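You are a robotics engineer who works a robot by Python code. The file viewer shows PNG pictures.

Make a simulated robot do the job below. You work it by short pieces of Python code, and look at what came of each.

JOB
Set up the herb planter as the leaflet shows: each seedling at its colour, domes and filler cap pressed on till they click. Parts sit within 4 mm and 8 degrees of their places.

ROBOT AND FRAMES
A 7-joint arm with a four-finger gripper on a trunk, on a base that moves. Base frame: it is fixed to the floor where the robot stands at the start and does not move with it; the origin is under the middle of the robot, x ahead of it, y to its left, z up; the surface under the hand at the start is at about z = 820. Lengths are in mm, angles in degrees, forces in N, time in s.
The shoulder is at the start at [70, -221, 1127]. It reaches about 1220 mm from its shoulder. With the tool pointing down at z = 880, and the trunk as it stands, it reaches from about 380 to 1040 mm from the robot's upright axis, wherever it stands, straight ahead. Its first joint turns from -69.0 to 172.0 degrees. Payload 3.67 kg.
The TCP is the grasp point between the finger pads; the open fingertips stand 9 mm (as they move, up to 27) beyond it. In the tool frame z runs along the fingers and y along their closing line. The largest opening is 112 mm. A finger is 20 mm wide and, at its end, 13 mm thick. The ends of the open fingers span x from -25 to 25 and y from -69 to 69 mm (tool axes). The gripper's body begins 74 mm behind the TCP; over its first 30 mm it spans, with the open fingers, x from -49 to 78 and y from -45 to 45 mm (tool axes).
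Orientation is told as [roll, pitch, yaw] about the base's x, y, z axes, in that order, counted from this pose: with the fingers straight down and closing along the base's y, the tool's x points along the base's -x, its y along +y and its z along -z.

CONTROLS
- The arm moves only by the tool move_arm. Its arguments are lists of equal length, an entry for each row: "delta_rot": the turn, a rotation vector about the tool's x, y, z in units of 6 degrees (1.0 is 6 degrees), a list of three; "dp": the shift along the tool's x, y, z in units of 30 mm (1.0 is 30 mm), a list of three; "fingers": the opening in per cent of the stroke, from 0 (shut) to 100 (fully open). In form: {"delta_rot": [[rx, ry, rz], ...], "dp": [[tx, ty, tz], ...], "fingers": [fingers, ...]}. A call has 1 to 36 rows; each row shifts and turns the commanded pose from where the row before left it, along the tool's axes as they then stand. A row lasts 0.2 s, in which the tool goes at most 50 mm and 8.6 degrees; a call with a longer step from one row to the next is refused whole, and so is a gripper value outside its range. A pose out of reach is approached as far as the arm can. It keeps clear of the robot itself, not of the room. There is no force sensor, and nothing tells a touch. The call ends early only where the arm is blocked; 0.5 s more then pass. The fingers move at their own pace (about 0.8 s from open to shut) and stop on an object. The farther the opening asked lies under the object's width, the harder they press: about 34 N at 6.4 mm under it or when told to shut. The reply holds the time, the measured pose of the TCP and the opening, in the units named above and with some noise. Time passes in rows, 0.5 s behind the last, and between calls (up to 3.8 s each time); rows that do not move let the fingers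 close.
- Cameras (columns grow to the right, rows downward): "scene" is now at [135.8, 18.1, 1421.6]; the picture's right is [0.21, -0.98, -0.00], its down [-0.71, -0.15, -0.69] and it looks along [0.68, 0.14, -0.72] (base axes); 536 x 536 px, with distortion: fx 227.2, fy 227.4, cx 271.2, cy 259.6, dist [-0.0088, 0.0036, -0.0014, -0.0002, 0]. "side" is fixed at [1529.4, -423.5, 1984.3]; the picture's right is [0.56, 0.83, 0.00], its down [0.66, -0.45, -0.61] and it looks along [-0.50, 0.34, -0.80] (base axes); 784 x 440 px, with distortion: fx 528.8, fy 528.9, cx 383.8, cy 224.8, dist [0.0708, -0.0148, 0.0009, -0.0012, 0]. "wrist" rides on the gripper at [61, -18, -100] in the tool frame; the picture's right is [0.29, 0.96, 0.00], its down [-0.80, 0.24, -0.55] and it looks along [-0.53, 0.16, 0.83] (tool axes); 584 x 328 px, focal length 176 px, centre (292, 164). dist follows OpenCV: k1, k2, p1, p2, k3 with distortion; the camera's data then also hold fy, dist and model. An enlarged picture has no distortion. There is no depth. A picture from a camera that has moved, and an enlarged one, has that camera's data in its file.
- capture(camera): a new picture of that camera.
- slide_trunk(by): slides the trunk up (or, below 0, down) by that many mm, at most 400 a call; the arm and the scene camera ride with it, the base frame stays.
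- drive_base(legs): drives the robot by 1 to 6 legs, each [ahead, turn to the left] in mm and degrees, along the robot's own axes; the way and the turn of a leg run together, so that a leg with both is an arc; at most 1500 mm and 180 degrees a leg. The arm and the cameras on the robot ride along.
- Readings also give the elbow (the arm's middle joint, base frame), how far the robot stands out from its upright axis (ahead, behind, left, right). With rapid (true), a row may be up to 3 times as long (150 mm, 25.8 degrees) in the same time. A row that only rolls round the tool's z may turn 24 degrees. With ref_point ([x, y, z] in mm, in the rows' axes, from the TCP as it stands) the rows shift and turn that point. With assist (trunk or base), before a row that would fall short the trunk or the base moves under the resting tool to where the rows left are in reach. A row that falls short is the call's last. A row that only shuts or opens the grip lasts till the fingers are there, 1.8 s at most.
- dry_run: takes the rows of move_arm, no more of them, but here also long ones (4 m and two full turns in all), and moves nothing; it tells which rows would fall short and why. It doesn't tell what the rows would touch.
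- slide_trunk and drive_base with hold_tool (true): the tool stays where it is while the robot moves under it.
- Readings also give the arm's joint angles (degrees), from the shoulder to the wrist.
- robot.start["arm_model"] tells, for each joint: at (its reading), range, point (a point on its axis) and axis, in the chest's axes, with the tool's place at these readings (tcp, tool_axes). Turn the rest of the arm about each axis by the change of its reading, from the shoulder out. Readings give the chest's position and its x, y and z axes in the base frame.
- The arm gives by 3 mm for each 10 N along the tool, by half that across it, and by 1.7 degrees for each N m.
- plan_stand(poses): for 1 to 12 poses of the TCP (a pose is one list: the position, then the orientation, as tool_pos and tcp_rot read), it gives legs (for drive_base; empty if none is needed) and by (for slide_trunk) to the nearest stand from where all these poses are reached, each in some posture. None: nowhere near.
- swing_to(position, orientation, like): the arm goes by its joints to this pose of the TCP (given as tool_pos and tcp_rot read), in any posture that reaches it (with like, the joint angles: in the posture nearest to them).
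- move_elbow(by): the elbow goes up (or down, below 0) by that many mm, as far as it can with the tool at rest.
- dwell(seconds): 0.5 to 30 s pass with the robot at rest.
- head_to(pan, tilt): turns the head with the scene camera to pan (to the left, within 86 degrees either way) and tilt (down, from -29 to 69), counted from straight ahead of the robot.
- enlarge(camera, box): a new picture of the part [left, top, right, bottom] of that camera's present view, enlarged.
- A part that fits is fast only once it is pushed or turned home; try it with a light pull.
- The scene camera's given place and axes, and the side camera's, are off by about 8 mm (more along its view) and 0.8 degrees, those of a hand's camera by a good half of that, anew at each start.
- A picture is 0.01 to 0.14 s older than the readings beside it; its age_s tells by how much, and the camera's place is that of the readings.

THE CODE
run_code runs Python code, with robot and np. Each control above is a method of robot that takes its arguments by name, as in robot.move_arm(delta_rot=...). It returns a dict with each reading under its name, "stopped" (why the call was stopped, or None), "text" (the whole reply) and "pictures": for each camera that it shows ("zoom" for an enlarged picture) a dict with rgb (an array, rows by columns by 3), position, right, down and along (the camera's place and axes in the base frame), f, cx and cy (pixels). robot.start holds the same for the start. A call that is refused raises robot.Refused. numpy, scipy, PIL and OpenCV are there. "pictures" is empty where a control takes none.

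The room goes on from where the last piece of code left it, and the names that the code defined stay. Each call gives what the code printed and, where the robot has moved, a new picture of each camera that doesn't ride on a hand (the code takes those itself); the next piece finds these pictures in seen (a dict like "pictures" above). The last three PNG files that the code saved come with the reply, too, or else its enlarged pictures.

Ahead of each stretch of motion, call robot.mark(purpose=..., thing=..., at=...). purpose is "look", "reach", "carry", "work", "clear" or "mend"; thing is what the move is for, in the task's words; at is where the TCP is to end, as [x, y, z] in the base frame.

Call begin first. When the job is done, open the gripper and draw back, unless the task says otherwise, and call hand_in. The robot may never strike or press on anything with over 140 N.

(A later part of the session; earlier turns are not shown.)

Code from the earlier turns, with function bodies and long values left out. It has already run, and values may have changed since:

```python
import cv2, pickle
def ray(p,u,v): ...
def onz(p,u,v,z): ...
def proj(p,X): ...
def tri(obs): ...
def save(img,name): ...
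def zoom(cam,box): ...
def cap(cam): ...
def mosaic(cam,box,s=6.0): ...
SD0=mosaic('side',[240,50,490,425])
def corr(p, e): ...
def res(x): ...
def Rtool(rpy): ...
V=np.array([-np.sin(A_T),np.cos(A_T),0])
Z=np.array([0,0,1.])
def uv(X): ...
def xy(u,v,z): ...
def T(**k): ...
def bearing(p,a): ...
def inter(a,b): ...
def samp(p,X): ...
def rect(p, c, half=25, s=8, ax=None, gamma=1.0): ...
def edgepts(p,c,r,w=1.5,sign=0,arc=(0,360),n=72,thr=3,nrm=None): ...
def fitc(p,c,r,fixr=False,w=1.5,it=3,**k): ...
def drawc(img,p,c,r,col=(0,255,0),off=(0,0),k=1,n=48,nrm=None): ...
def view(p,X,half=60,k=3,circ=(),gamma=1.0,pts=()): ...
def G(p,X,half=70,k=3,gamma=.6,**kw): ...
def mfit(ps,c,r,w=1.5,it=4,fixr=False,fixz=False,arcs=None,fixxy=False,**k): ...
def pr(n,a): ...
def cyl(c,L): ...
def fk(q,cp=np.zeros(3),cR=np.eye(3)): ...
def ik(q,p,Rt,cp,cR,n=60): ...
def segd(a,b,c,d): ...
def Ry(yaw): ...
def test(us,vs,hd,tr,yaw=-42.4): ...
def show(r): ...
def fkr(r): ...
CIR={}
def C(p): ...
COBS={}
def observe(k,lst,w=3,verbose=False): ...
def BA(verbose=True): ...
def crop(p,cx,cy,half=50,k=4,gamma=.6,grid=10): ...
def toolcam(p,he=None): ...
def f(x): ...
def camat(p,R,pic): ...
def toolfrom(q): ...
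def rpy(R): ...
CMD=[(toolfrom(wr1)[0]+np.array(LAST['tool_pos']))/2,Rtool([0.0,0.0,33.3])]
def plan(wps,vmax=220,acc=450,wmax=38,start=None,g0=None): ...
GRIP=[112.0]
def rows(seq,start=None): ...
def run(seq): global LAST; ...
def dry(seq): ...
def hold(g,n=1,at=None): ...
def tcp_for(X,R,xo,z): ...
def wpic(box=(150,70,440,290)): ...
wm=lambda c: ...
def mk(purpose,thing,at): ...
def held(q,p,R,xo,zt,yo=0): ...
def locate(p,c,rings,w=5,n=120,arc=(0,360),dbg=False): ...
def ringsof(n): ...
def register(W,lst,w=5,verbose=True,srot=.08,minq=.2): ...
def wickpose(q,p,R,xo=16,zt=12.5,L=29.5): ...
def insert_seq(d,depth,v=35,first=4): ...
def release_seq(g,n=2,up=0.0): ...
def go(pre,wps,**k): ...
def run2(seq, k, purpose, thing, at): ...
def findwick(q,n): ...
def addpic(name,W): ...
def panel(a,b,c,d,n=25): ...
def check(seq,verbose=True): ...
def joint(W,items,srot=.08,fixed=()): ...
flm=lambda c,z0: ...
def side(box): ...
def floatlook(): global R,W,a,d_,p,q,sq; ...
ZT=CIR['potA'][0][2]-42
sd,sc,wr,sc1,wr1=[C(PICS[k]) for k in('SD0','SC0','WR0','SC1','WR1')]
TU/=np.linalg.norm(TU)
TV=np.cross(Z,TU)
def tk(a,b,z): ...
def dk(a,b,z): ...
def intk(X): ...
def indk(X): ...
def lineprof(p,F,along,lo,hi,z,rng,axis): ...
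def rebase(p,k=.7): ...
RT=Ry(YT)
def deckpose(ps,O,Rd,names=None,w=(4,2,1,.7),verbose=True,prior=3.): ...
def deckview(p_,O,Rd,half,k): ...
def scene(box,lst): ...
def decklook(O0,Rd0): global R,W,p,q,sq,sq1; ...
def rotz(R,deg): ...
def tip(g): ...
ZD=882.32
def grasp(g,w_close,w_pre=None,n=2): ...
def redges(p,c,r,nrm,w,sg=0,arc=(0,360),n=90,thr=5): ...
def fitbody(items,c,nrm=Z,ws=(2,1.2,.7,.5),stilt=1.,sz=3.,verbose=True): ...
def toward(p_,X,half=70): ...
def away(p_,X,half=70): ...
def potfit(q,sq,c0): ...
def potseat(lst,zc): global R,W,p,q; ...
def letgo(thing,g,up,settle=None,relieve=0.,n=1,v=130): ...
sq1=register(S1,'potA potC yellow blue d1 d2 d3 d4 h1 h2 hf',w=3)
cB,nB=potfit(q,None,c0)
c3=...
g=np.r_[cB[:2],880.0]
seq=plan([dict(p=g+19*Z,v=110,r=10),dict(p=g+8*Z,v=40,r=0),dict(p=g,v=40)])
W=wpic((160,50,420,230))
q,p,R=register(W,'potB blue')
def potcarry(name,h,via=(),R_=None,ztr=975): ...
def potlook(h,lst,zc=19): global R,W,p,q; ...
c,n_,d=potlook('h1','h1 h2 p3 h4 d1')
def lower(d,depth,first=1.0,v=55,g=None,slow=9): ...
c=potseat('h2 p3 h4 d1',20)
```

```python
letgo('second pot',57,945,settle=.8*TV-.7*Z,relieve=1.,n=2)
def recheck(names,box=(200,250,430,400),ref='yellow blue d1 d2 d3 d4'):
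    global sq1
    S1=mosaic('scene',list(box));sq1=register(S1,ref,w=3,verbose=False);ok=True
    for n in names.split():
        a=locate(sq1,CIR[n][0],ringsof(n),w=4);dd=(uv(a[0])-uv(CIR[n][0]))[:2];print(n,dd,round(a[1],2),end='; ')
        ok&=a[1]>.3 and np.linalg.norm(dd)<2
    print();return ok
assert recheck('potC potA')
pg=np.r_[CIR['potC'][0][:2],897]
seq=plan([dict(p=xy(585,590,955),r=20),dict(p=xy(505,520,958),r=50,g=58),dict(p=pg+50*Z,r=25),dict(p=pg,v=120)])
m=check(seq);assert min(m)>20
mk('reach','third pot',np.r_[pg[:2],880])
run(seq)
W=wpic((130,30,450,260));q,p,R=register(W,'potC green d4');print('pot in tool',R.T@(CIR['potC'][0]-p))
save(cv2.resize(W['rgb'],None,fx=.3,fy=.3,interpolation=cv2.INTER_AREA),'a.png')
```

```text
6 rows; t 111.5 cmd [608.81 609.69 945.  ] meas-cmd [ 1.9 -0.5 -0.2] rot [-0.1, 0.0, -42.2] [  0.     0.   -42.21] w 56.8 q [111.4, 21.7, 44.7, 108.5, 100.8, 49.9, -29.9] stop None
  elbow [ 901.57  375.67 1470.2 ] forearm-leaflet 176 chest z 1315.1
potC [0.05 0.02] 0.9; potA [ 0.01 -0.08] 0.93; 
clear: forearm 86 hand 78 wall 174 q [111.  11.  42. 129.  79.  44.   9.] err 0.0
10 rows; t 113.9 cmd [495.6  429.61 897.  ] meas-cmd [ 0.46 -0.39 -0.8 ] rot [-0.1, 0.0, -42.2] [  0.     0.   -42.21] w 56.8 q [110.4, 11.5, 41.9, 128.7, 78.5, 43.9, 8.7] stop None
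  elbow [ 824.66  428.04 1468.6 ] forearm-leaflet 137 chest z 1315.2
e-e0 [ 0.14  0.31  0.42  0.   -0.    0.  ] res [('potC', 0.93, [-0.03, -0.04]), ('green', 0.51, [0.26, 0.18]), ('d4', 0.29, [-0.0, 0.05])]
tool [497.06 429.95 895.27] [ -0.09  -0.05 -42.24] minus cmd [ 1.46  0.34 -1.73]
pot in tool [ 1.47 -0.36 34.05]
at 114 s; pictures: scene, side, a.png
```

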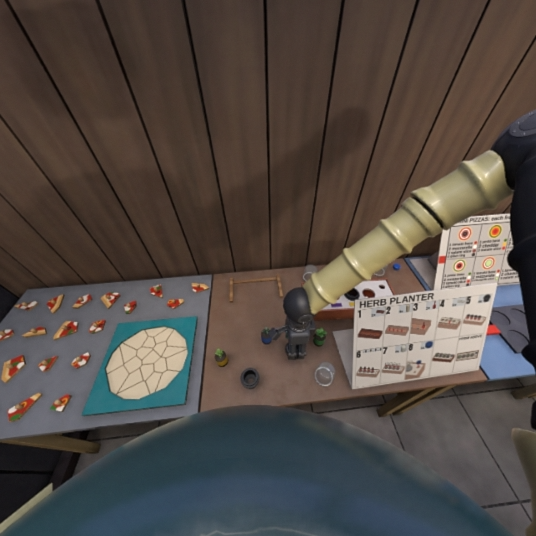

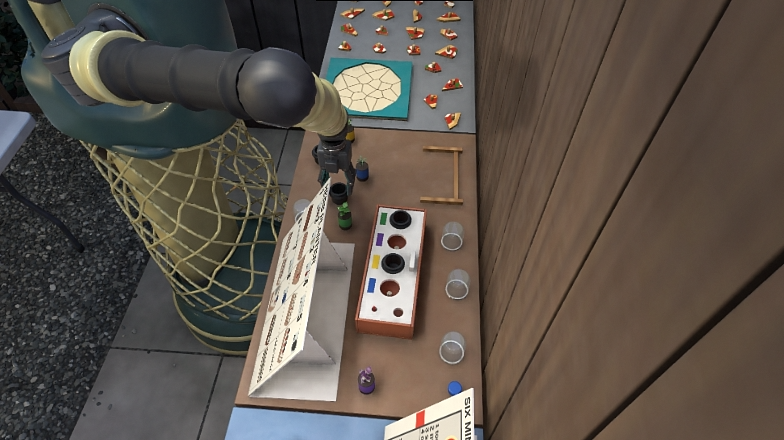

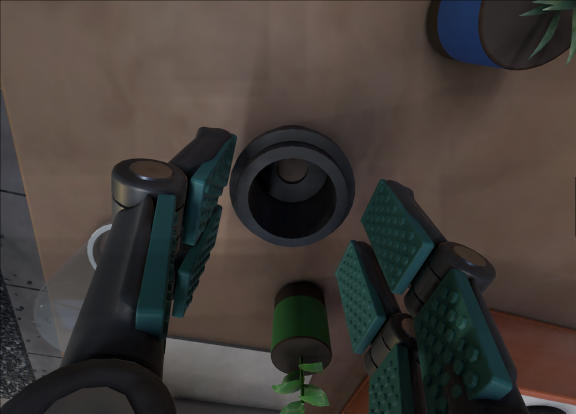

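```python
rebase(p)
grasp(np.r_[CIR['potC'][0][:2],880.0],40)
potcarry('third pot','h4',via=[dict(p=xy(540,580,980),r=90)],ztr=980)
c,n_,d=potlook('h4','h4 hf hs d2 d3 p3')
```

```text
5 rows; t 115.5 cmd [495.6  429.61 880.  ] meas-cmd [-0.63 -0.64  2.2 ] rot [-0.1, 0.0, -42.2] [  0.     0.   -42.21] w 46.2 q [108.9, 11.0, 41.3, 127.8, 76.9, 43.5, 9.5] stop None
  elbow [ 824.75  433.15 1457.7 ] forearm-leaflet 126 chest z 1314.8
clear: forearm 80 hand 76 wall 182 q [114.  38.  38. 105. 103.  52. -51.] err 0.0
17 rows; t 119.2 cmd [812.92 597.44 950.  ] meas-cmd [ 2.25 -1.12  3.2 ] rot [-0.1, 0.1, -42.2] [  0.     0.   -42.21] w 46.2 q [114.3, 38.8, 39.0, 105.2, 102.2, 52.4, -50.9] stop None
  elbow [1013.09  265.83 1462.7 ] forearm-leaflet 162 chest z 1315.0
skip d3 0.08
e-e0 [ 0.21  1.08  1.18 -0.02  0.01 -0.03] res [('h4', 0.46, [0.06, -0.04]), ('hf', 0.58, [0.01, -0.16]), ('hs', 0.43, [-0.11, 0.0]), ('d2', 0.99, [0.02, 0.03]), ('p3', 0.67, [-0.09, 0.02])]
tool [816.47 597.45 952.52] [ -0.05   0.05 -42.2 ] minus cmd [3.54 0.01 2.52]
fit [(87, 0.05, 0.05), (86, 0.01, 0.05), (77, -0.08, 0.08), (80, 0.11, 0.11), (79, -0.12, 0.13)] tilt(TU,TV) [0.08 0.49]
collar in tool [ 0.93 -0.01 19.85] bottom [206.54   0.12 890.67] hole [204.     0.71 882.29]
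at 119 s; pictures: scene, side, a.png
```

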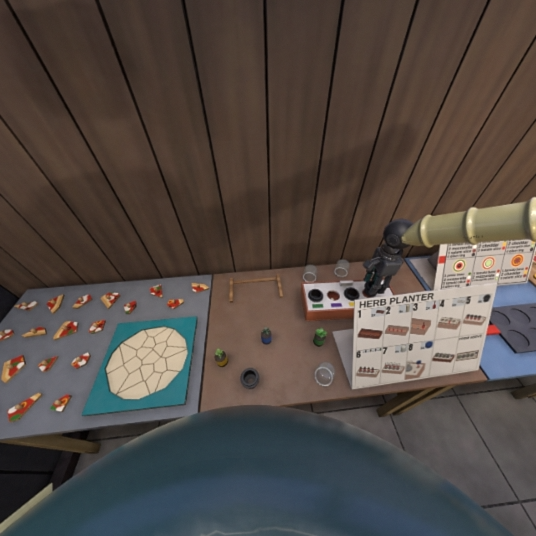

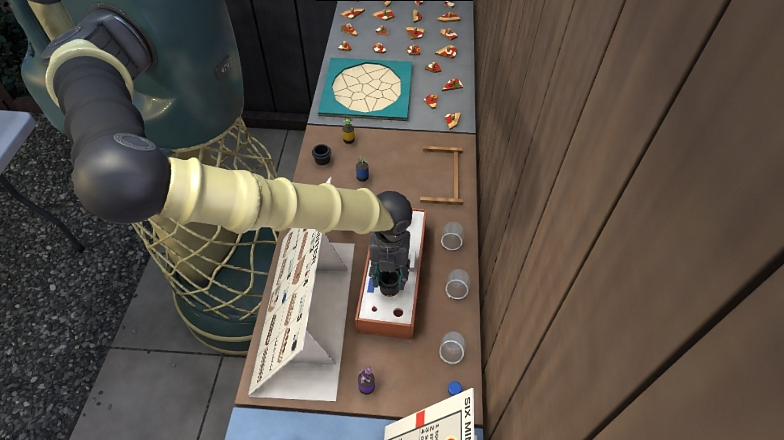

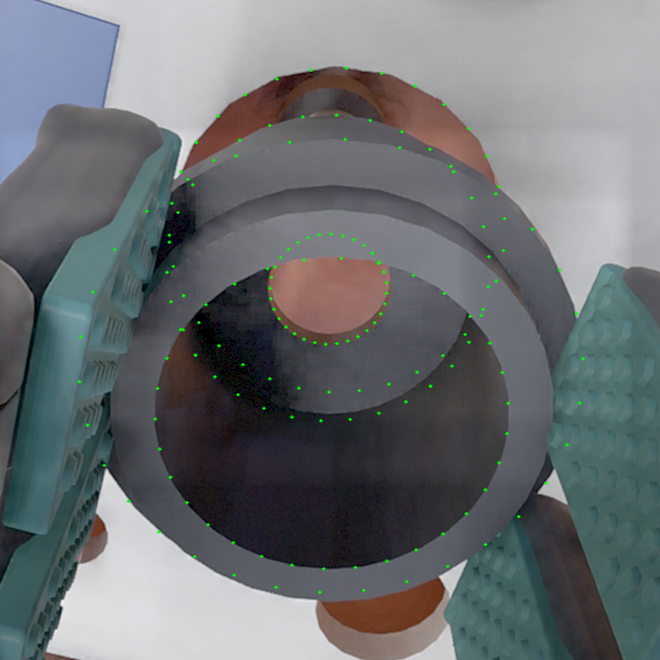

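```python
zb=(c-42*n_)[2]
rebase(p,.0);dd=.8*(d-.3*TV);dz1=zb-(ZD-4)-1.2
run(lower(dd,dz1,first=3,v=30))
c,n_,d=potlook('h4','h4 hf hs d2 p3',zc=19.9)
```

```text
3 rows; t 120.6 cmd [810.91 597.77 938.85] meas-cmd [ 0.41 -0.86  2.45] rot [-0.1, 0.0, -42.2] [  0.     0.   -42.21] w 46.2 q [113.3, 38.2, 38.8, 105.1, 101.4, 51.5, -50.0] stop None
  elbow [1008.72  271.82 1456.1 ] forearm-leaflet 154 chest z 1316.1
e-e0 [ 0.08  1.38  0.87 -0.01  0.02 -0.03] res [('h4', 0.39, [-0.06, -0.77]), ('hf', 0.94, [0.06, -0.03]), ('hs', 0.42, [0.08, 0.11]), ('d2', 0.99, [0.06, 0.01]), ('p3', 0.7, [-0.02, 0.1])]
tool [812.74 596.97 940.36] [ -0.08  -0.03 -42.19] minus cmd [ 1.83 -0.81  1.5 ]
fit [(90, 0.05, 0.05), (84, 0.01, 0.05), (77, -0.09, 0.09), (85, 0.08, 0.1), (73, -0.11, 0.12)] tilt(TU,TV) [-0.01  0.55]
collar in tool [ 0.94 -0.01 19.83] bottom [202.92  -0.61 878.52] hole [204.     0.71 882.29]
at 121 s; pictures: scene, side, a.png
```

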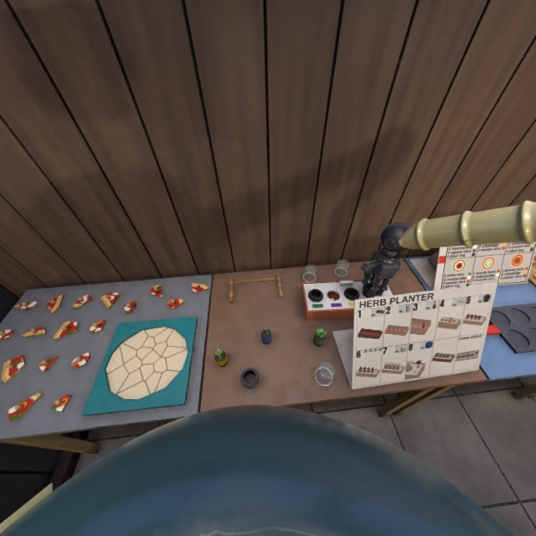

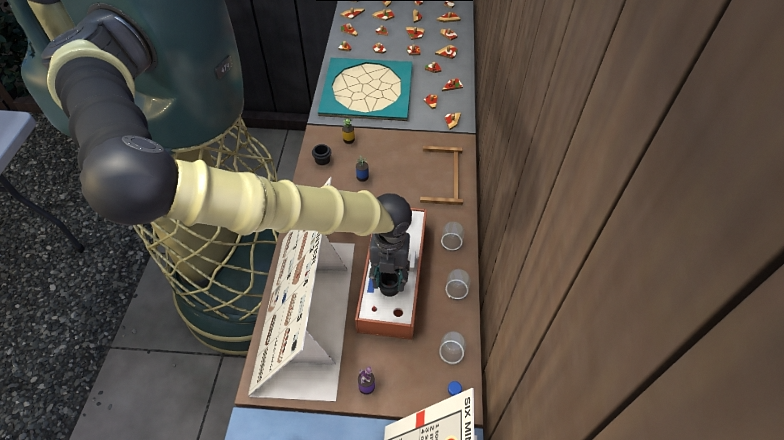

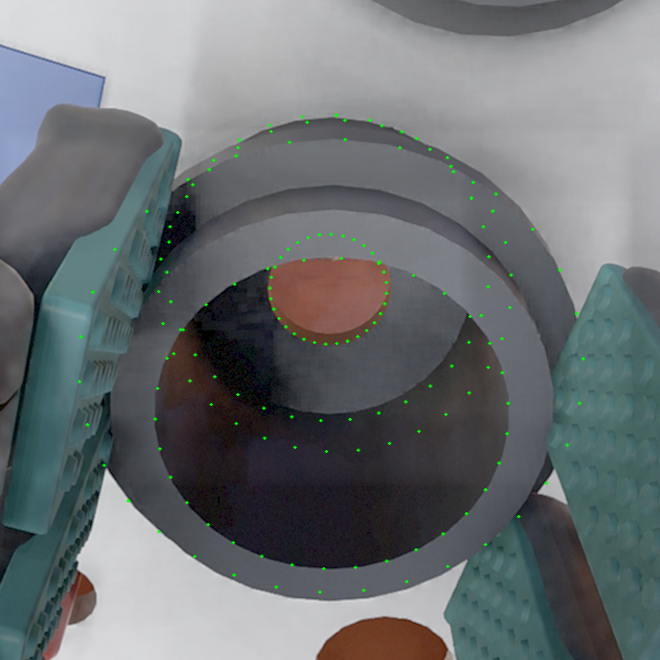

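```python
run(plan([dict(p=CMD[0]+.7*TU+.7*TV-(878.5-853.3+1.5)*Z,v=50)]))
def potseat(lst,zc):
    global W,q,p,R
    W=wpic((100,20,480,290));q,p,R=register(W,lst,w=4)
    a=locate(q,p+R@[0.8,0,zc],[(19.3,1),(24.2,0)],w=1.5);c=a[0];print('collar top',intk(c),round(a[1],2),'in tool',R.T@(c-p),'seated at 895.3')
    cc=[(c,19.3),(c-8*Z,28.9),(c-38*Z,8)]
    save(view(q,c-15*Z,330,.8,circ=cc,gamma=.5),'a.png');return c
c=potseat('hf hs d2 p3',19.9)
```

```text
4 rows; t 121.8 cmd [811.65 598.44 912.15] meas-cmd [-1.87 -1.36  4.55] rot [0.0, 0.0, -42.2] [  0.     0.   -42.21] w 46.2 q [111.1, 37.4, 38.4, 103.9, 100.1, 49.8, -49.4] stop None
  elbow [1005.62  284.64 1442.7 ] forearm-leaflet 139 chest z 1315.9
e-e0 [-0.57  1.43  1.49  0.01  0.03 -0.05] res [('hf', 0.99, [-0.14, 0.17]), ('hs', 0.23, [0.3, -0.58]), ('d2', 0.91, [0.63, -0.05]), ('p3', 0.67, [-0.26, -0.01])]
tool [812.57 597.84 915.39] [  0.04  -0.02 -42.15] minus cmd [ 0.92 -0.6   3.23]
collar top [202.7    0.68 895.49] 0.89 in tool [ 0.93 -0.02 19.9 ] seated at 895.3
at 122 s; pictures: scene, side, a.png
```

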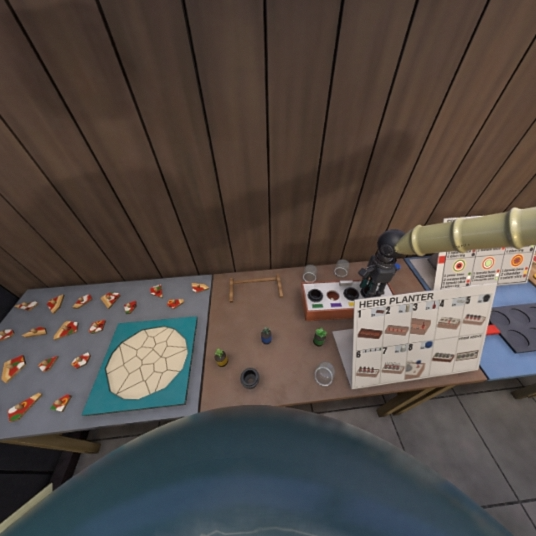

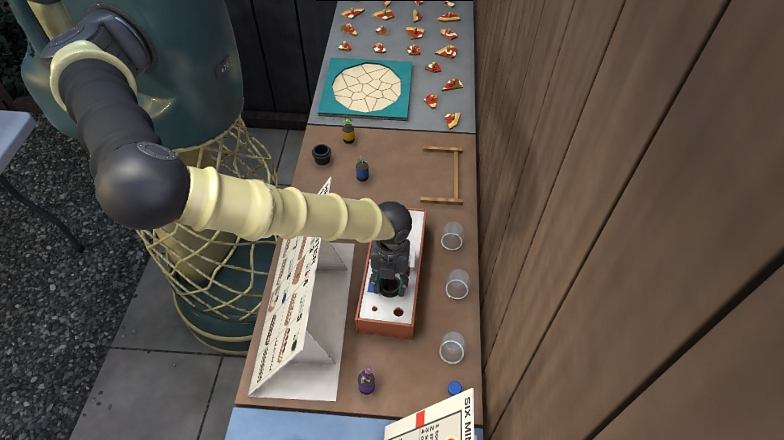

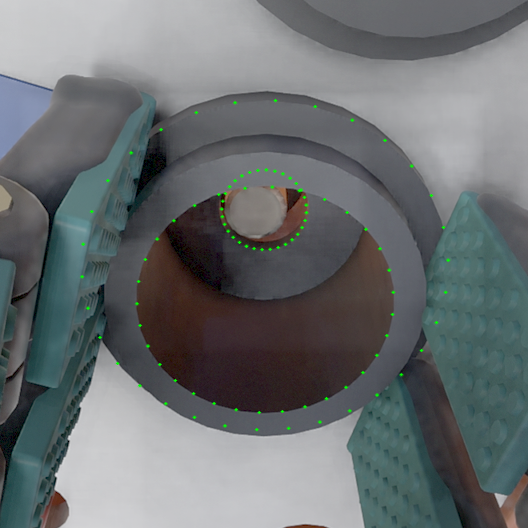

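```python
letgo('third pot',57,945,settle=.6*TU+1.0*Z,relieve=1.,n=2)
CMD[0]=CMD[0]+xy(1.5,-.3,1.2)
assert recheck('potA')
pg=np.r_[CIR['potA'][0][:2],897]
seq=plan([dict(p=xy(780,598,960),r=20),dict(p=xy(560,585,962),r=110,g=58),dict(p=pg+58*Z,r=30),dict(p=pg,v=120)])
m=check(seq);assert min(m)>20
mk('reach','fourth pot',np.r_[pg[:2],880])
run(seq)
W=wpic((130,30,450,260));q,p,R=register(W,'potA blue d4');print('pot in tool',R.T@(CIR['potA'][0]-p))
save(cv2.resize(W['rgb'],None,fx=.3,fy=.3,interpolation=cv2.INTER_AREA),'a.png')
```

```text
6 rows; t 123.8 cmd [812.25 598.41 945.  ] meas-cmd [ 0.27 -0.26  1.1 ] rot [0.0, 0.0, -42.2] [  0.     0.   -42.21] w 56.7 q [113.7, 38.4, 39.0, 105.1, 101.7, 51.9, -50.3] stop None
  elbow [1010.05  267.35 1459.6 ] forearm-leaflet 159 chest z 1316.1
potA [-0.03 -0.09] 0.93; 
clear: forearm 107 hand 73 wall 181 q [108.  -6.  50. 130.  77.  46.  30.] err 0.0
17 rows; t 128.0 cmd [347.85 357.27 897.  ] meas-cmd [-2.18 -2.82 -0.7 ] rot [0.0, 0.0, -42.2] [  0.     0.   -42.21] w 56.7 q [108.3, -6.5, 50.2, 129.6, 76.9, 46.5, 30.2] stop None
  elbow [ 667.81  479.23 1453.3 ] forearm-leaflet 246 chest z 1315.5
e-e0 [ 0.68  0.9   0.81  0.01  0.02 -0.01] res [('potA', 0.92, [-0.06, -0.02]), ('blue', 0.25, [0.51, 0.17]), ('d4', 0.58, [0.39, -0.09])]
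tool [346.42 356.23 896.63] [  0.03  -0.04 -42.25] minus cmd [-1.43 -1.04 -0.37]
pot in tool [-1.35  1.1  35.41]
at 128 s; pictures: scene, side, a.png
```

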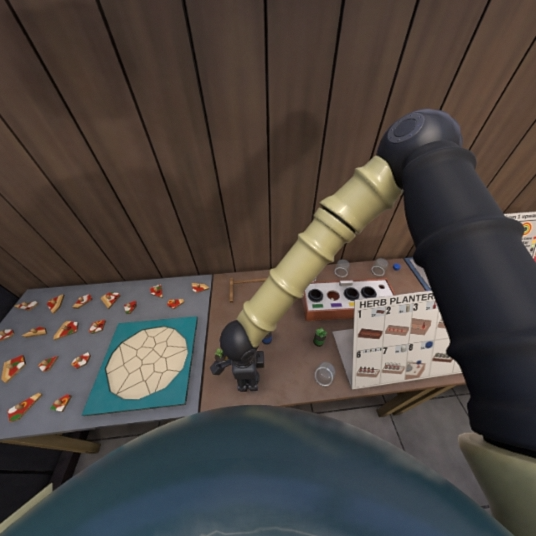

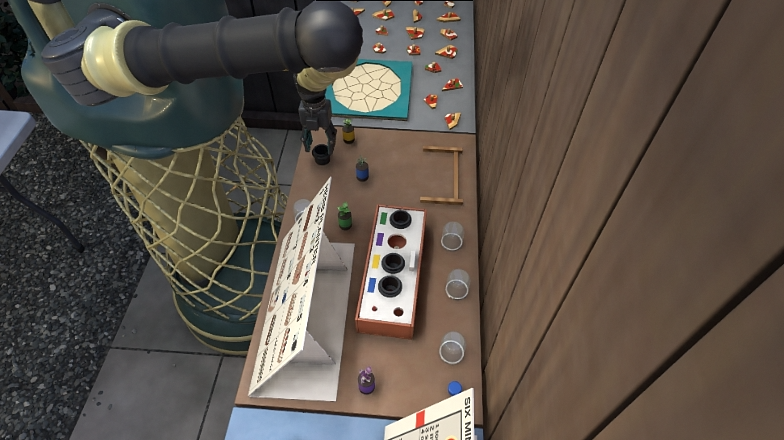

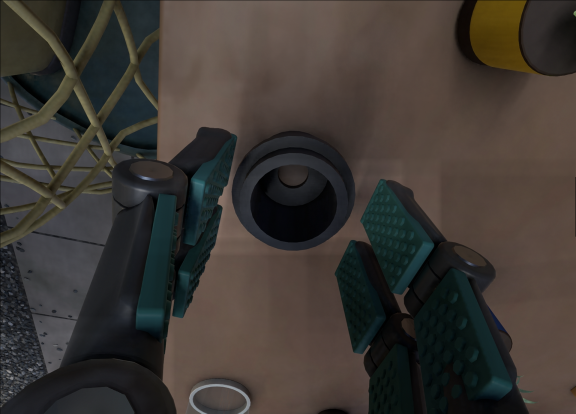

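```python
print(T(SD0=(718,627),SC1=(425,485))[1:],T(SD0=(633,912),SC1=(760,495))[1:])
rebase(p,.4)
grasp(np.r_[CIR['potA'][0][:2],880.0],40)
potcarry('fourth pot','h2',via=[dict(p=xy(540,560,990),r=100)],ztr=986)
c,n_,d=potlook('h2','h2 p3 hf d1 d2',zc=19.9)
```

```text
(array([411.33, 484.9 , 917.25]), array([2.7, 2.7])) (array([588.91, 463.96, 917.12]), array([2., 2.]))
5 rows; t 129.9 cmd [347.85 357.27 880.  ] meas-cmd [-1.04 -1.38  1.9 ] rot [-0.1, 0.0, -42.2] [  0.     0.   -42.21] w 46.6 q [106.9, -7.0, 49.0, 128.7, 75.4, 46.2, 30.6] stop None
  elbow [ 666.22  483.87 1440.7 ] forearm-leaflet 237 chest z 1315.6
clear: forearm 118 hand 73 wall 174 q [112.  28.  43. 109. 101.  51. -36.] err 0.0
17 rows; t 134.1 cmd [677.12 604.68 950.  ] meas-cmd [-3.08 -2.56  2.4 ] rot [-0.1, 0.0, -42.2] [  0.     0.   -42.21] w 46.6 q [112.5, 27.9, 43.1, 109.0, 100.4, 50.9, -35.5] stop None
  elbow [ 942.58  339.94 1471.1 ] forearm-leaflet 172 chest z 1315.6
skip d2 0.13
e-e0 [-0.55  1.57  0.25  0.05  0.02 -0.03] res [('h2', 0.42, [-0.4, -0.06]), ('p3', 0.82, [-0.12, -0.0]), ('hf', 0.99, [0.43, 0.35]), ('d1', 0.98, [0.24, 0.01])]
tool [676.05 602.45 951.6 ] [ -0.1    0.04 -42.16] minus cmd [-1.06 -2.23  1.6 ]
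fit [(90, 0.06, 0.06), (88, 0.01, 0.04), (77, -0.09, 0.09), (88, 0.12, 0.12), (73, -0.12, 0.16)] tilt(TU,TV) [0.16 0.46]
collar in tool [ 0.14  0.01 20.08] bottom [ 66.79  -2.24 889.53] hole [ 68.     0.81 882.31]
at 134 s; pictures: scene, side, a.png
```

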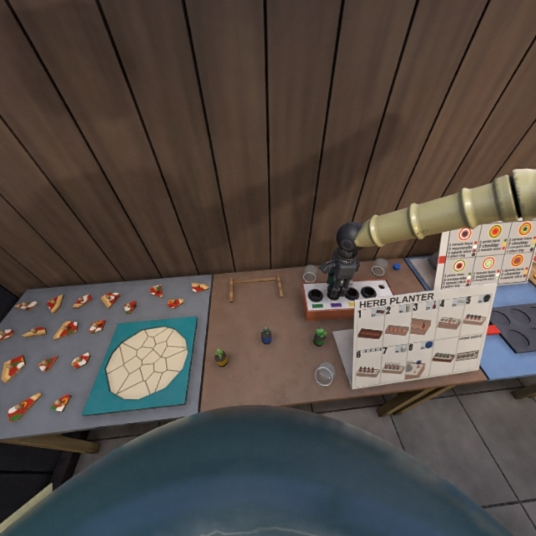

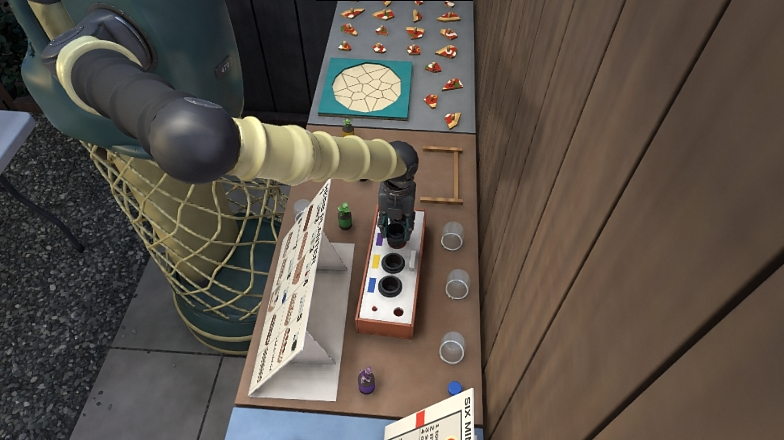

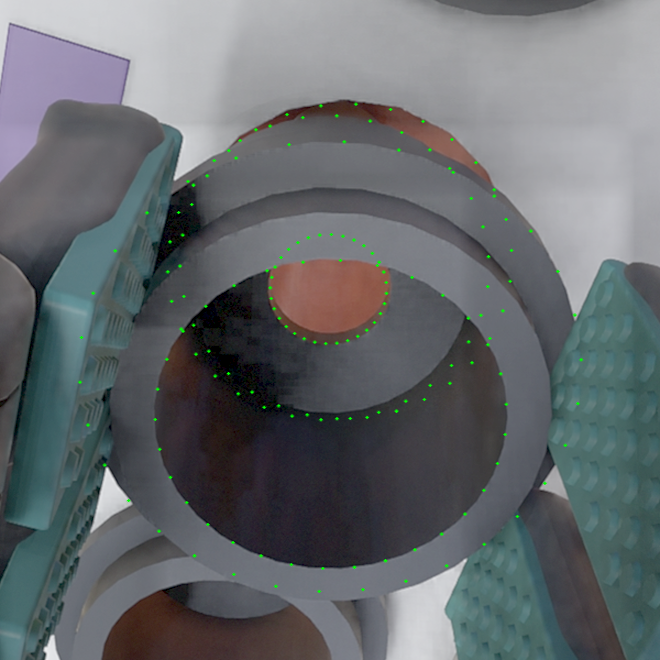

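```python
zb=(c-42*n_)[2]
run(lower(.5*TU+2.1*TV,zb-(ZD-4)-.8,first=3,v=30))
c,n_,d=potlook('h2','p3 hf d1 d2',zc=20)
```

```text
3 rows; t 135.1 cmd [677.73 606.75 939.59] meas-cmd [-2.42 -1.91 -1.89] rot [-0.1, 0.0, -42.2] [  0.     0.   -42.21] w 46.6 q [111.4, 27.6, 42.8, 108.2, 99.9, 50.2, -35.5] stop None
  elbow [ 946.62  346.85 1463.  ] forearm-leaflet 166 chest z 1315.6
skip d2 0.18
e-e0 [-0.11  1.27 -0.28  0.02  0.01 -0.02] res [('p3', 0.82, [-0.5, -0.05]), ('hf', 0.97, [0.57, 0.18]), ('d1', 0.99, [0.08, 0.01])]
tool [676.92 605.28 938.88] [ -0.06   0.01 -42.2 ] minus cmd [-0.8  -1.47 -0.72]
fit [(90, 0.06, 0.06), (87, 0.01, 0.04), (76, -0.08, 0.08), (90, 0.14, 0.14), (79, -0.1, 0.1)] tilt(TU,TV) [0.2  0.33]
collar in tool [ 0.14  0.02 20.08] bottom [ 67.49   0.75 876.8 ] hole [ 68.     0.81 882.31]
at 135 s; pictures: scene, side, a.png
```

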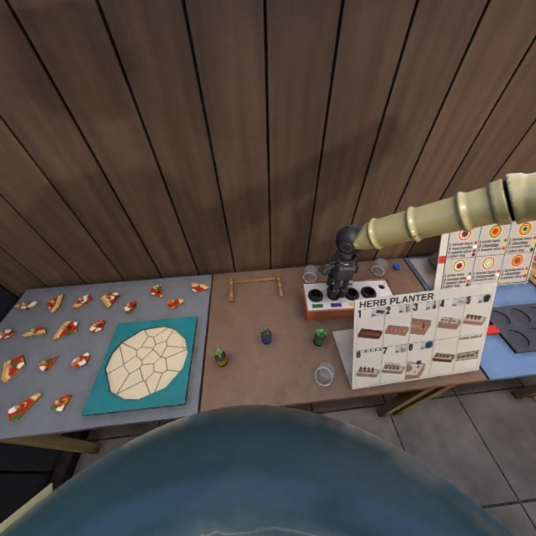

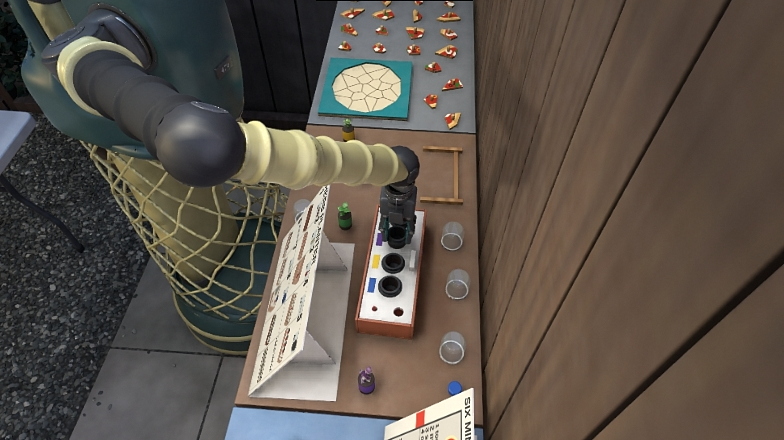

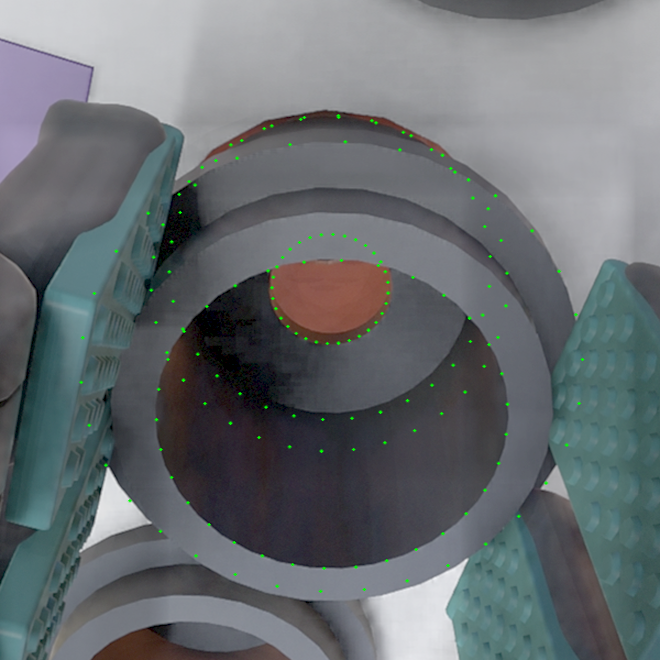

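```python
run(plan([dict(p=CMD[0]-.3*TV-(876.8-853.3+2.3)*Z,v=50)]))
c=potseat('hf d1 d2 p3',20.05)
```

```text
4 rows; t 136.2 cmd [677.71 606.45 913.79] meas-cmd [-2.22 -1.21  2.21] rot [-0.1, 0.1, -42.2] [  0.     0.   -42.21] w 46.6 q [109.6, 27.0, 42.2, 107.2, 98.5, 48.9, -35.1] stop None
  elbow [ 943.63  353.84 1447.4 ] forearm-leaflet 153 chest z 1315.7
e-e0 [-0.63  0.93  0.11  0.   -0.01 -0.02] res [('hf', 0.23, [0.76, 0.3]), ('d1', 0.99, [-0.0, 0.04]), ('d2', 0.29, [0.39, 0.14]), ('p3', 0.61, [-0.47, 0.04])]
tool [677.44 605.26 916.17] [ -0.14   0.03 -42.22] minus cmd [-0.27 -1.18  2.37]
collar top [ 68.1    0.94 896.12] 0.88 in tool [ 0.18 -0.03 20.05] seated at 895.3
at 136 s; pictures: scene, side, a.png
```

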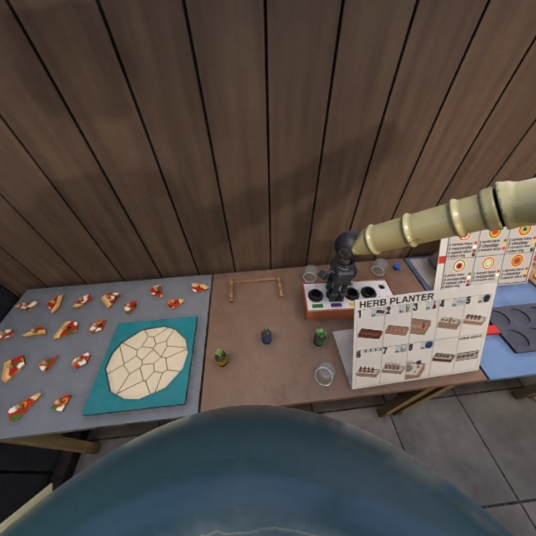

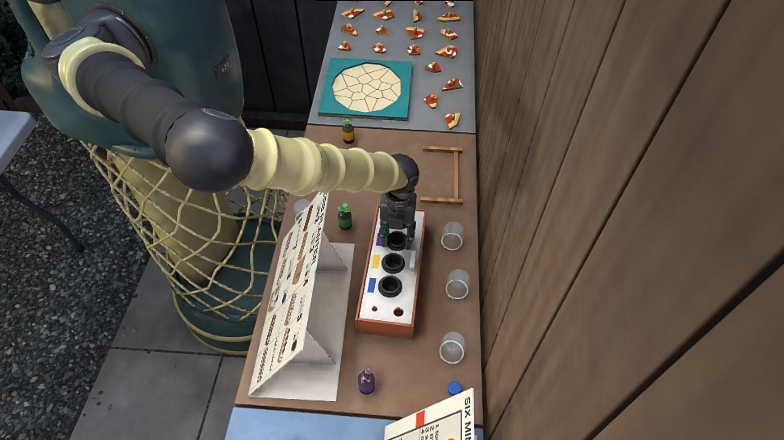

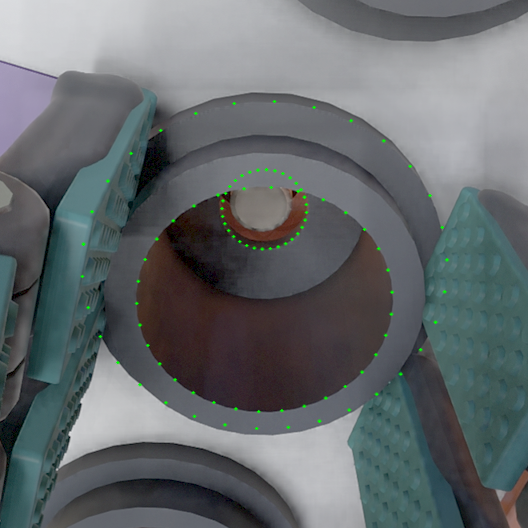

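```python
letgo('fourth pot',54,945,relieve=1.5,n=2)
CMD[0]=CMD[0]+xy(-.5,-1.0,0)
assert recheck('blue yellow',ref='yellow blue d1 d2 d3 d4')
pg=np.r_[CIR['blue'][0][:2],904]
seq=plan([dict(p=xy(650,598,966),r=20),dict(p=pg+66*Z,r=14,g=54),dict(p=pg,v=110)])
m=check(seq);assert min(m)>20
mk('reach','blue seedling',np.r_[pg[:2],886])
run(seq)
W=wpic((130,30,450,260));q,p,R=register(W,'blue green d1');c=CIR['blue'][0];print('in tool',R.T@(c-p))
sm=[(np.r_[c[:2],ZT+h],r) for h,r in ((48.3,18.15),(0,17),(14,18.15))]
sq=side([290,150,480,330]);sq1=scene([230,250,410,395],'yellow d1 d2 d3 d4')
save(np.hstack([view(q,c-10*Z,200,2,circ=sm,gamma=.55),view(sc1,c-10*Z,80,5,circ=sm,gamma=.55)]),'a.png')
def placedpot(i):
    X=np.r_[CIR['h%d'%i][0][:2],895.3]
    it=[(sq,0,19.3,1,(0,360)),(sq,0,24.2,0,(0,360)),(sq,-8,28.9,0,away(sq,X,90)),(sq1,0,19.3,1,(60,220) if i<4 else (50,130)),(sq1,-8,28.9,0,(60,160) if i<4 else (60,120))]
    c,n_=fitbody(it,X,ws=(3,2,1,.6));print('pot',i,intk(c));CIR['p%d'%i]=[c,19.3,'pot',{}]
for i in range(1,5): placedpot(i)
for n in('hs','hf'): print(n,intk(locate(sq,CIR[n][0],ringsof(n),w=2)[0]),intk(CIR[n][0]))
```

```text
5 rows; t 137.5 cmd [677.71 606.45 945.  ] meas-cmd [ 0.71 -2.43  0.6 ] rot [-0.1, 0.1, -42.2] [  0.     0.   -42.21] w 53.6 q [111.9, 28.0, 43.0, 108.5, 100.2, 50.6, -35.9] stop None
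  elbow [ 946.05  341.23 1467.6 ] forearm-leaflet 169 chest z 1315.6
blue [-0.08 -0.  ] 0.74; yellow [-0.02 -0.08] 0.78; 
clear: forearm 112 hand 68 wall 175 q [109.   3.  48. 119.  89.  45.   5.] err 0.0
13 rows; t 140.7 cmd [409.92 485.97 904.  ] meas-cmd [-0.44  1.3  -2.  ] rot [-0.1, 0.1, -42.2] [  0.     0.   -42.21] w 53.6 q [108.8, 3.1, 47.9, 118.8, 88.8, 45.6, 4.4] stop None
  elbow [ 750.61  458.24 1461.5 ] forearm-leaflet 198 chest z 1315.6
skip d1 0
e-e0 [0.17 0.51 0.75 0.01 0.01 0.01] res [('blue', 0.67, [-0.06, -0.03]), ('green', 0.31, [0.61, 0.33])]
tool [410.3  487.14 900.96] [ -0.05   0.05 -42.24] minus cmd [ 0.37  1.17 -3.04]
in tool [ 0.28 -1.17 33.37]
skip yellow 0
e-e0 [ 0.12  0.14 -0.22 -0.    0.01  0.01] res [('d1', 0.45, [-0.19, 0.03]), ('d2', 0.66, [0.12, -0.09]), ('d3', 0.6, [0.02, 0.04]), ('d4', 0.98, [0.01, 0.02])]
fit [(90, 0.0, 0.05), (84, 0.0, 0.06), (69, -0.06, 0.11), (90, 0.01, 0.1), (61, -0.1, 0.11)] tilt(TU,TV) [0.02 0.22]
pot 1 [ -0.81   2.21 895.19]
fit [(90, 0.0, 0.05), (83, 0.01, 0.05), (67, -0.04, 0.1), (90, -0.04, 0.1), (64, -0.09, 0.14)] tilt(TU,TV) [-0.08  0.3 ]
pot 2 [ 68.4    2.93 895.29]
fit [(90, 0.05, 0.05), (84, 0.05, 0.07), (84, -0.05, 0.11), (90, -0.0, 0.06), (67, -0.09, 0.15)] tilt(TU,TV) [0.08 0.25]
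pot 3 [136.44   0.1  895.38]
fit [(88, 0.05, 0.05), (82, 0.05, 0.1), (90, -0.05, 0.1), (90, 0.1, 0.15), (56, -0.05, 0.15)] tilt(TU,TV) [-0.05  0.13]
pot 4 [202.41   1.11 895.36]
hs [265.2  -27.09 882.3 ] [265.98 -27.34 882.3 ]
hf [265.23  28.91 882.26] [266.03  28.66 882.26]
at 141 s; pictures: scene, side, a.png
```

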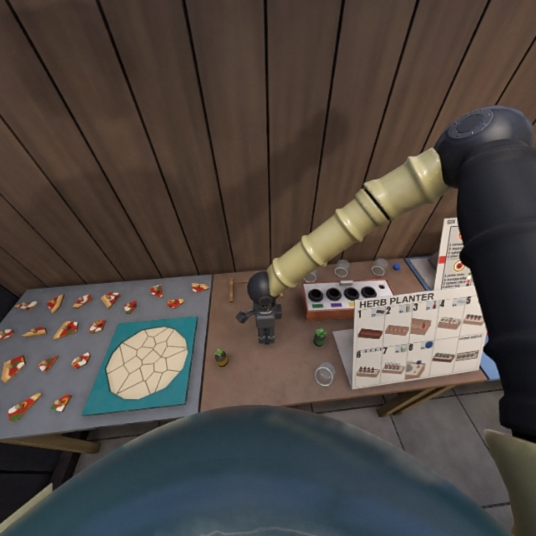

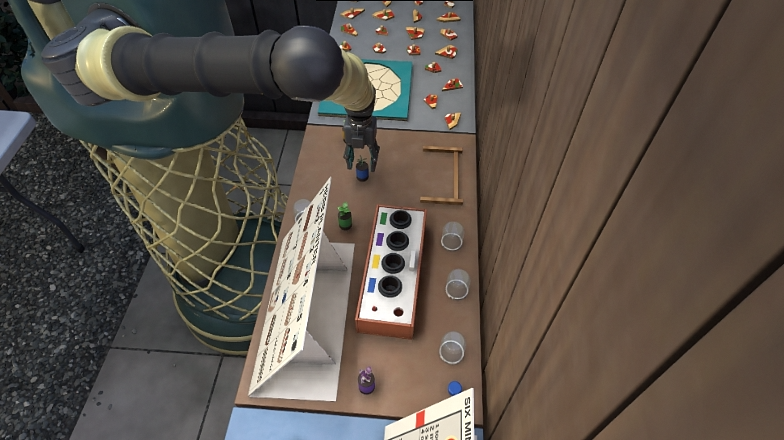

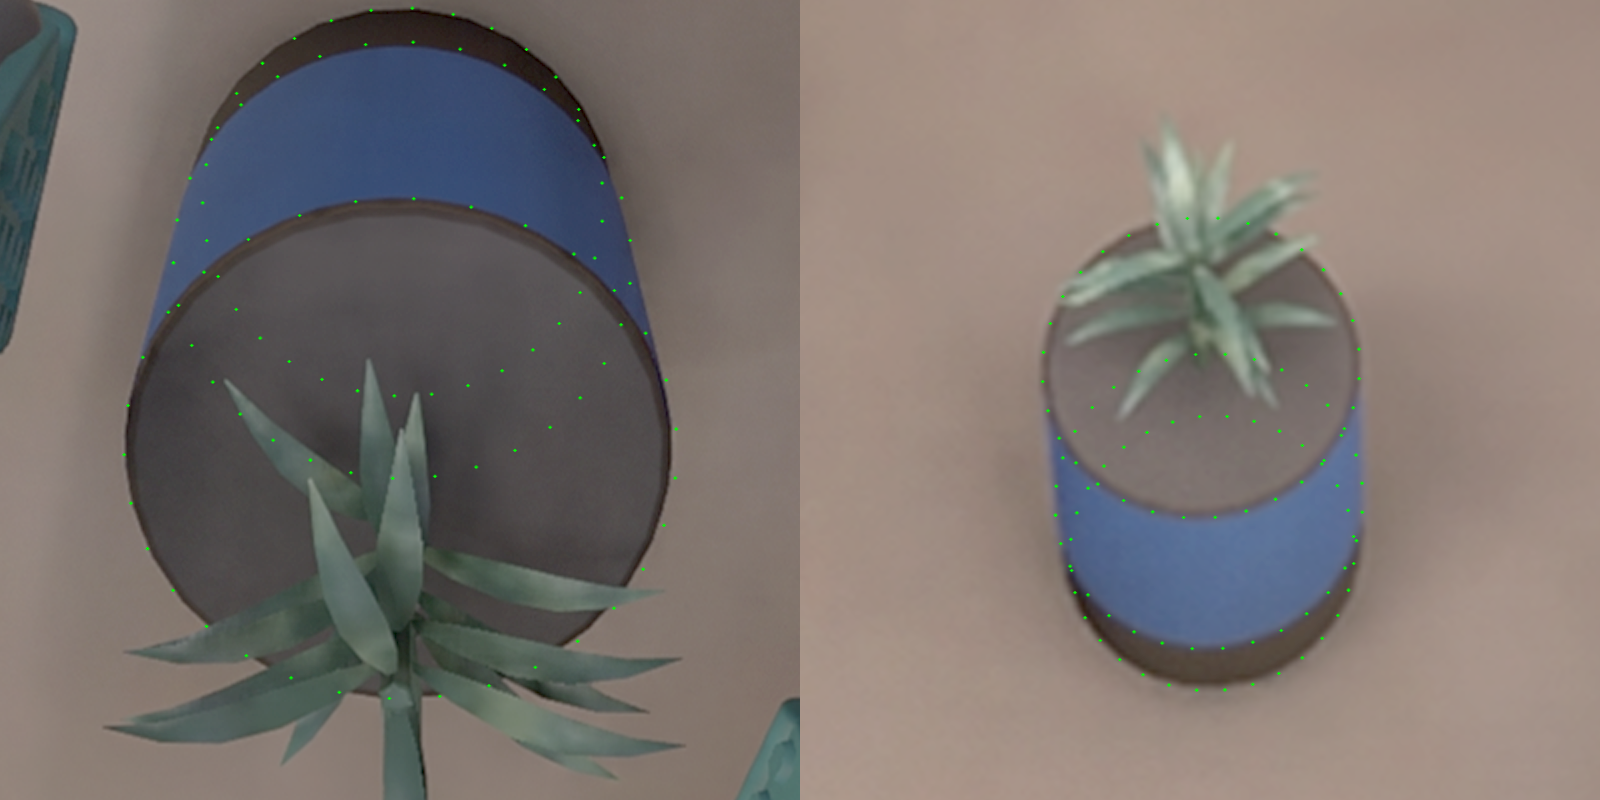

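```python
for n in('hs','hf'): CIR[n][0]=locate(sq,CIR[n][0],ringsof(n),w=2)[0]
rebase(p,.4)
grasp(np.r_[CIR['blue'][0][:2],886.0],28,w_pre=46)
def seedcarry(name,i,via=(),ztr=988,r0=40):
    pp=np.r_[CIR['p%d'%i][0][:2],969]
    mk('carry',name,np.r_[pp[:2],924])
    seq=plan([dict(p=np.r_[CMD[0][:2],ztr],r=r0)]+list(via)+[dict(p=np.r_[pp[:2],987],r=14,R=RT),dict(p=pp,v=80)]);seq+=hold(GRIP[0],1,seq[-1])
    m=check(seq);assert min(m)>20
    return run(seq)
def seedlook(i,lst,zc=18.5,usebot=True):
    global W,q,p,R,sq
    W=wpic((100,20,480,290));q,p,R=register(W,lst,w=4)
    X=CIR['p%d'%i][0];pq=proj(SD0|dict(f=528.8,cx=383.8,cy=224.8),X)[0];sq=side([pq[0]-65,pq[1]-50,pq[0]+65,pq[1]+23])
    c0=p+R@[0.5,0,zc]
    best=max(((locate(q,c0+dz*Z,[(18.1,0)],w=2,arc=toward(q,c0,100))) for dz in (-2,0,2)),key=lambda a:a[1]);c=best[0]
    it=[(q,0,18.05,0,toward(q,c,100)),(sq,0,18.05,0,toward(sq,c,60))]
    if usebot: it+=[(q,-33.5,18.05,0,toward(q,c,55)),(q,-48.3,17,0,toward(q,c,45)),(sq,-33.5,18.05,0,toward(sq,c,60)),(sq,-48.3,17,0,toward(sq,c,55))]
    c,n_=fitbody(it,c,ws=(1.5,1,.7,.5))
    print('top in tool',R.T@(c-p),'top',intk(c),'bottom',intk(c-48.3*n_),'pot',intk(X))
    cc=[(c,18.05),(c-48.3*n_,17),(X,19.3)]
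    save(np.hstack([view(q,c-25*Z,250,1.2,circ=cc,gamma=.5),view(sq,c-25*Z,100,3,circ=cc,gamma=.5)]),'a.png');return c,n_,X-(c-48.3*n_)
seedcarry('blue seedling',4,via=[dict(p=xy(560,598,990),r=90)])
c,n_,d=seedlook(4,'p3 p4 hf hs d2')
```

```text
5 rows; t 142.3 cmd [409.92 485.97 886.  ] meas-cmd [-2.19  0.13 -0.4 ] rot [0.2, 0.0, -42.2] [  0.     0.   -42.21] w 34.4 q [107.5, 2.3, 46.9, 118.0, 86.8, 44.9, 5.7] stop None
  elbow [ 747.74  464.28 1447.1 ] forearm-leaflet 189 chest z 1315.6
clear: forearm 120 hand 92 wall 181 q [115.  40.  41. 106. 102.  54. -51.] err 0.0
17 rows; t 145.9 cmd [811.37 598.33 969.  ] meas-cmd [2.2  1.84 0.2 ] rot [0.1, 0.0, -42.2] [  0.     0.   -42.21] w 34.4 q [114.2, 39.7, 41.2, 105.3, 102.0, 54.6, -50.8] stop None
  elbow [1017.53  259.9  1461.3 ] forearm-leaflet 173 chest z 1315.6
e-e0 [ 0.64 -0.26  0.51  0.02 -0.05 -0.07] res [('p3', 0.73, [-0.01, -0.12]), ('p4', 0.4, [-0.11, -0.06]), ('hf', 0.3, [-0.26, -1.14]), ('hs', 0.27, [0.27, 1.1]), ('d2', 1.0, [0.15, 0.27])]
tool [813.37 601.12 967.74] [  0.03  -0.   -42.2 ] minus cmd [ 2.    2.79 -1.26]
fit [(77, 0.05, 0.1), (86, 0.05, 0.1), (89, -0.0, 0.04), (88, -0.02, 0.13), (86, -0.0, 0.05), (43, -0.31, 0.33)] tilt(TU,TV) [-0.   -0.19]
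top in tool [-0.78 -0.04 17.88] top [205.03   3.97 949.86] bottom [205.03   4.13 901.56] pot [202.41   1.11 895.36]
at 146 s; pictures: scene, side, a.png
```

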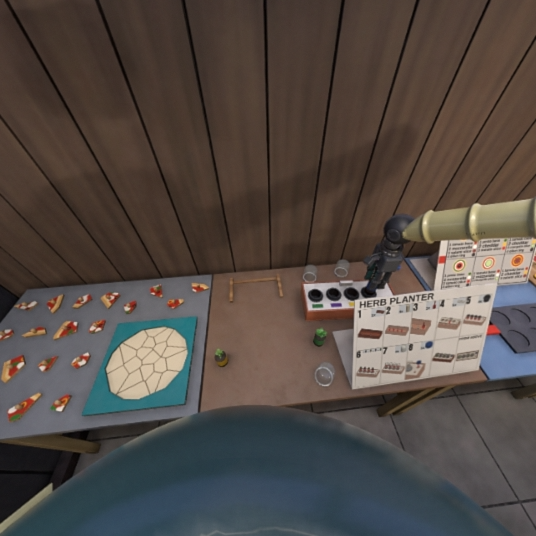

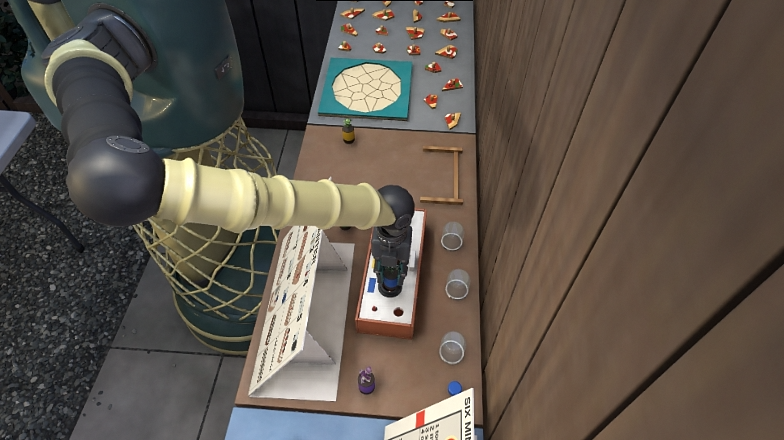

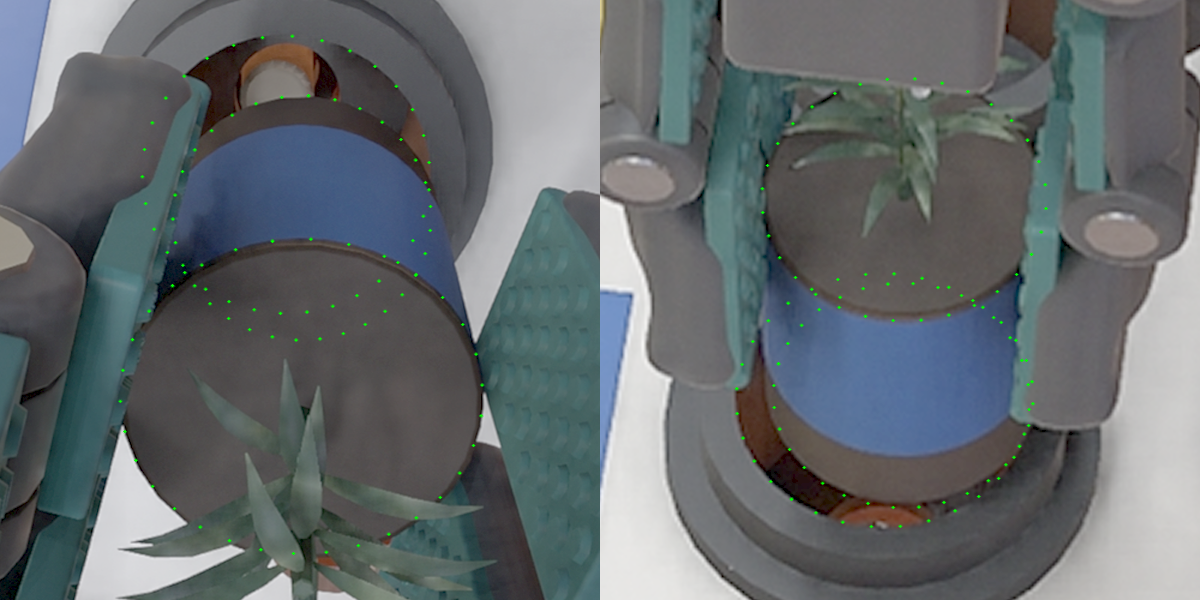

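```python
zb=(c-48.3*n_)[2]
run(lower(-1.7*TU-2.2*TV,zb-(895.3-4),first=2.5,v=30))
c,n_,d=seedlook(4,'p3 p4 d2',zc=17.9,usebot=False)
```

```text
3 rows; t 146.9 cmd [809.56 596.22 958.74] meas-cmd [ 0.18  1.21 -0.64] rot [0.1, 0.0, -42.2] [  0.     0.   -42.21] w 34.4 q [113.6, 39.5, 40.9, 105.6, 101.2, 53.8, -50.0] stop None
  elbow [1016.18  264.73 1457.5 ] forearm-leaflet 165 chest z 1315.6
e-e0 [ 1.05  0.92  0.68 -0.   -0.   -0.02] res [('p3', 0.77, [-0.01, -0.07]), ('p4', 0.35, [-0.15, -0.01]), ('d2', 0.99, [0.07, 0.08])]
tool [810.67 598.54 958.09] [  0.1    0.07 -42.21] minus cmd [ 1.11  2.32 -0.65]
fit [(80, 0.01, 0.05), (77, 0.02, 0.07)] tilt(TU,TV) [ 1.57 -0.16]
top in tool [-0.51 -0.08 17.78] top [202.18   1.24 940.31] bottom [200.86   1.38 892.03] pot [202.41   1.11 895.36]
at 147 s; pictures: scene, side, a.png
```

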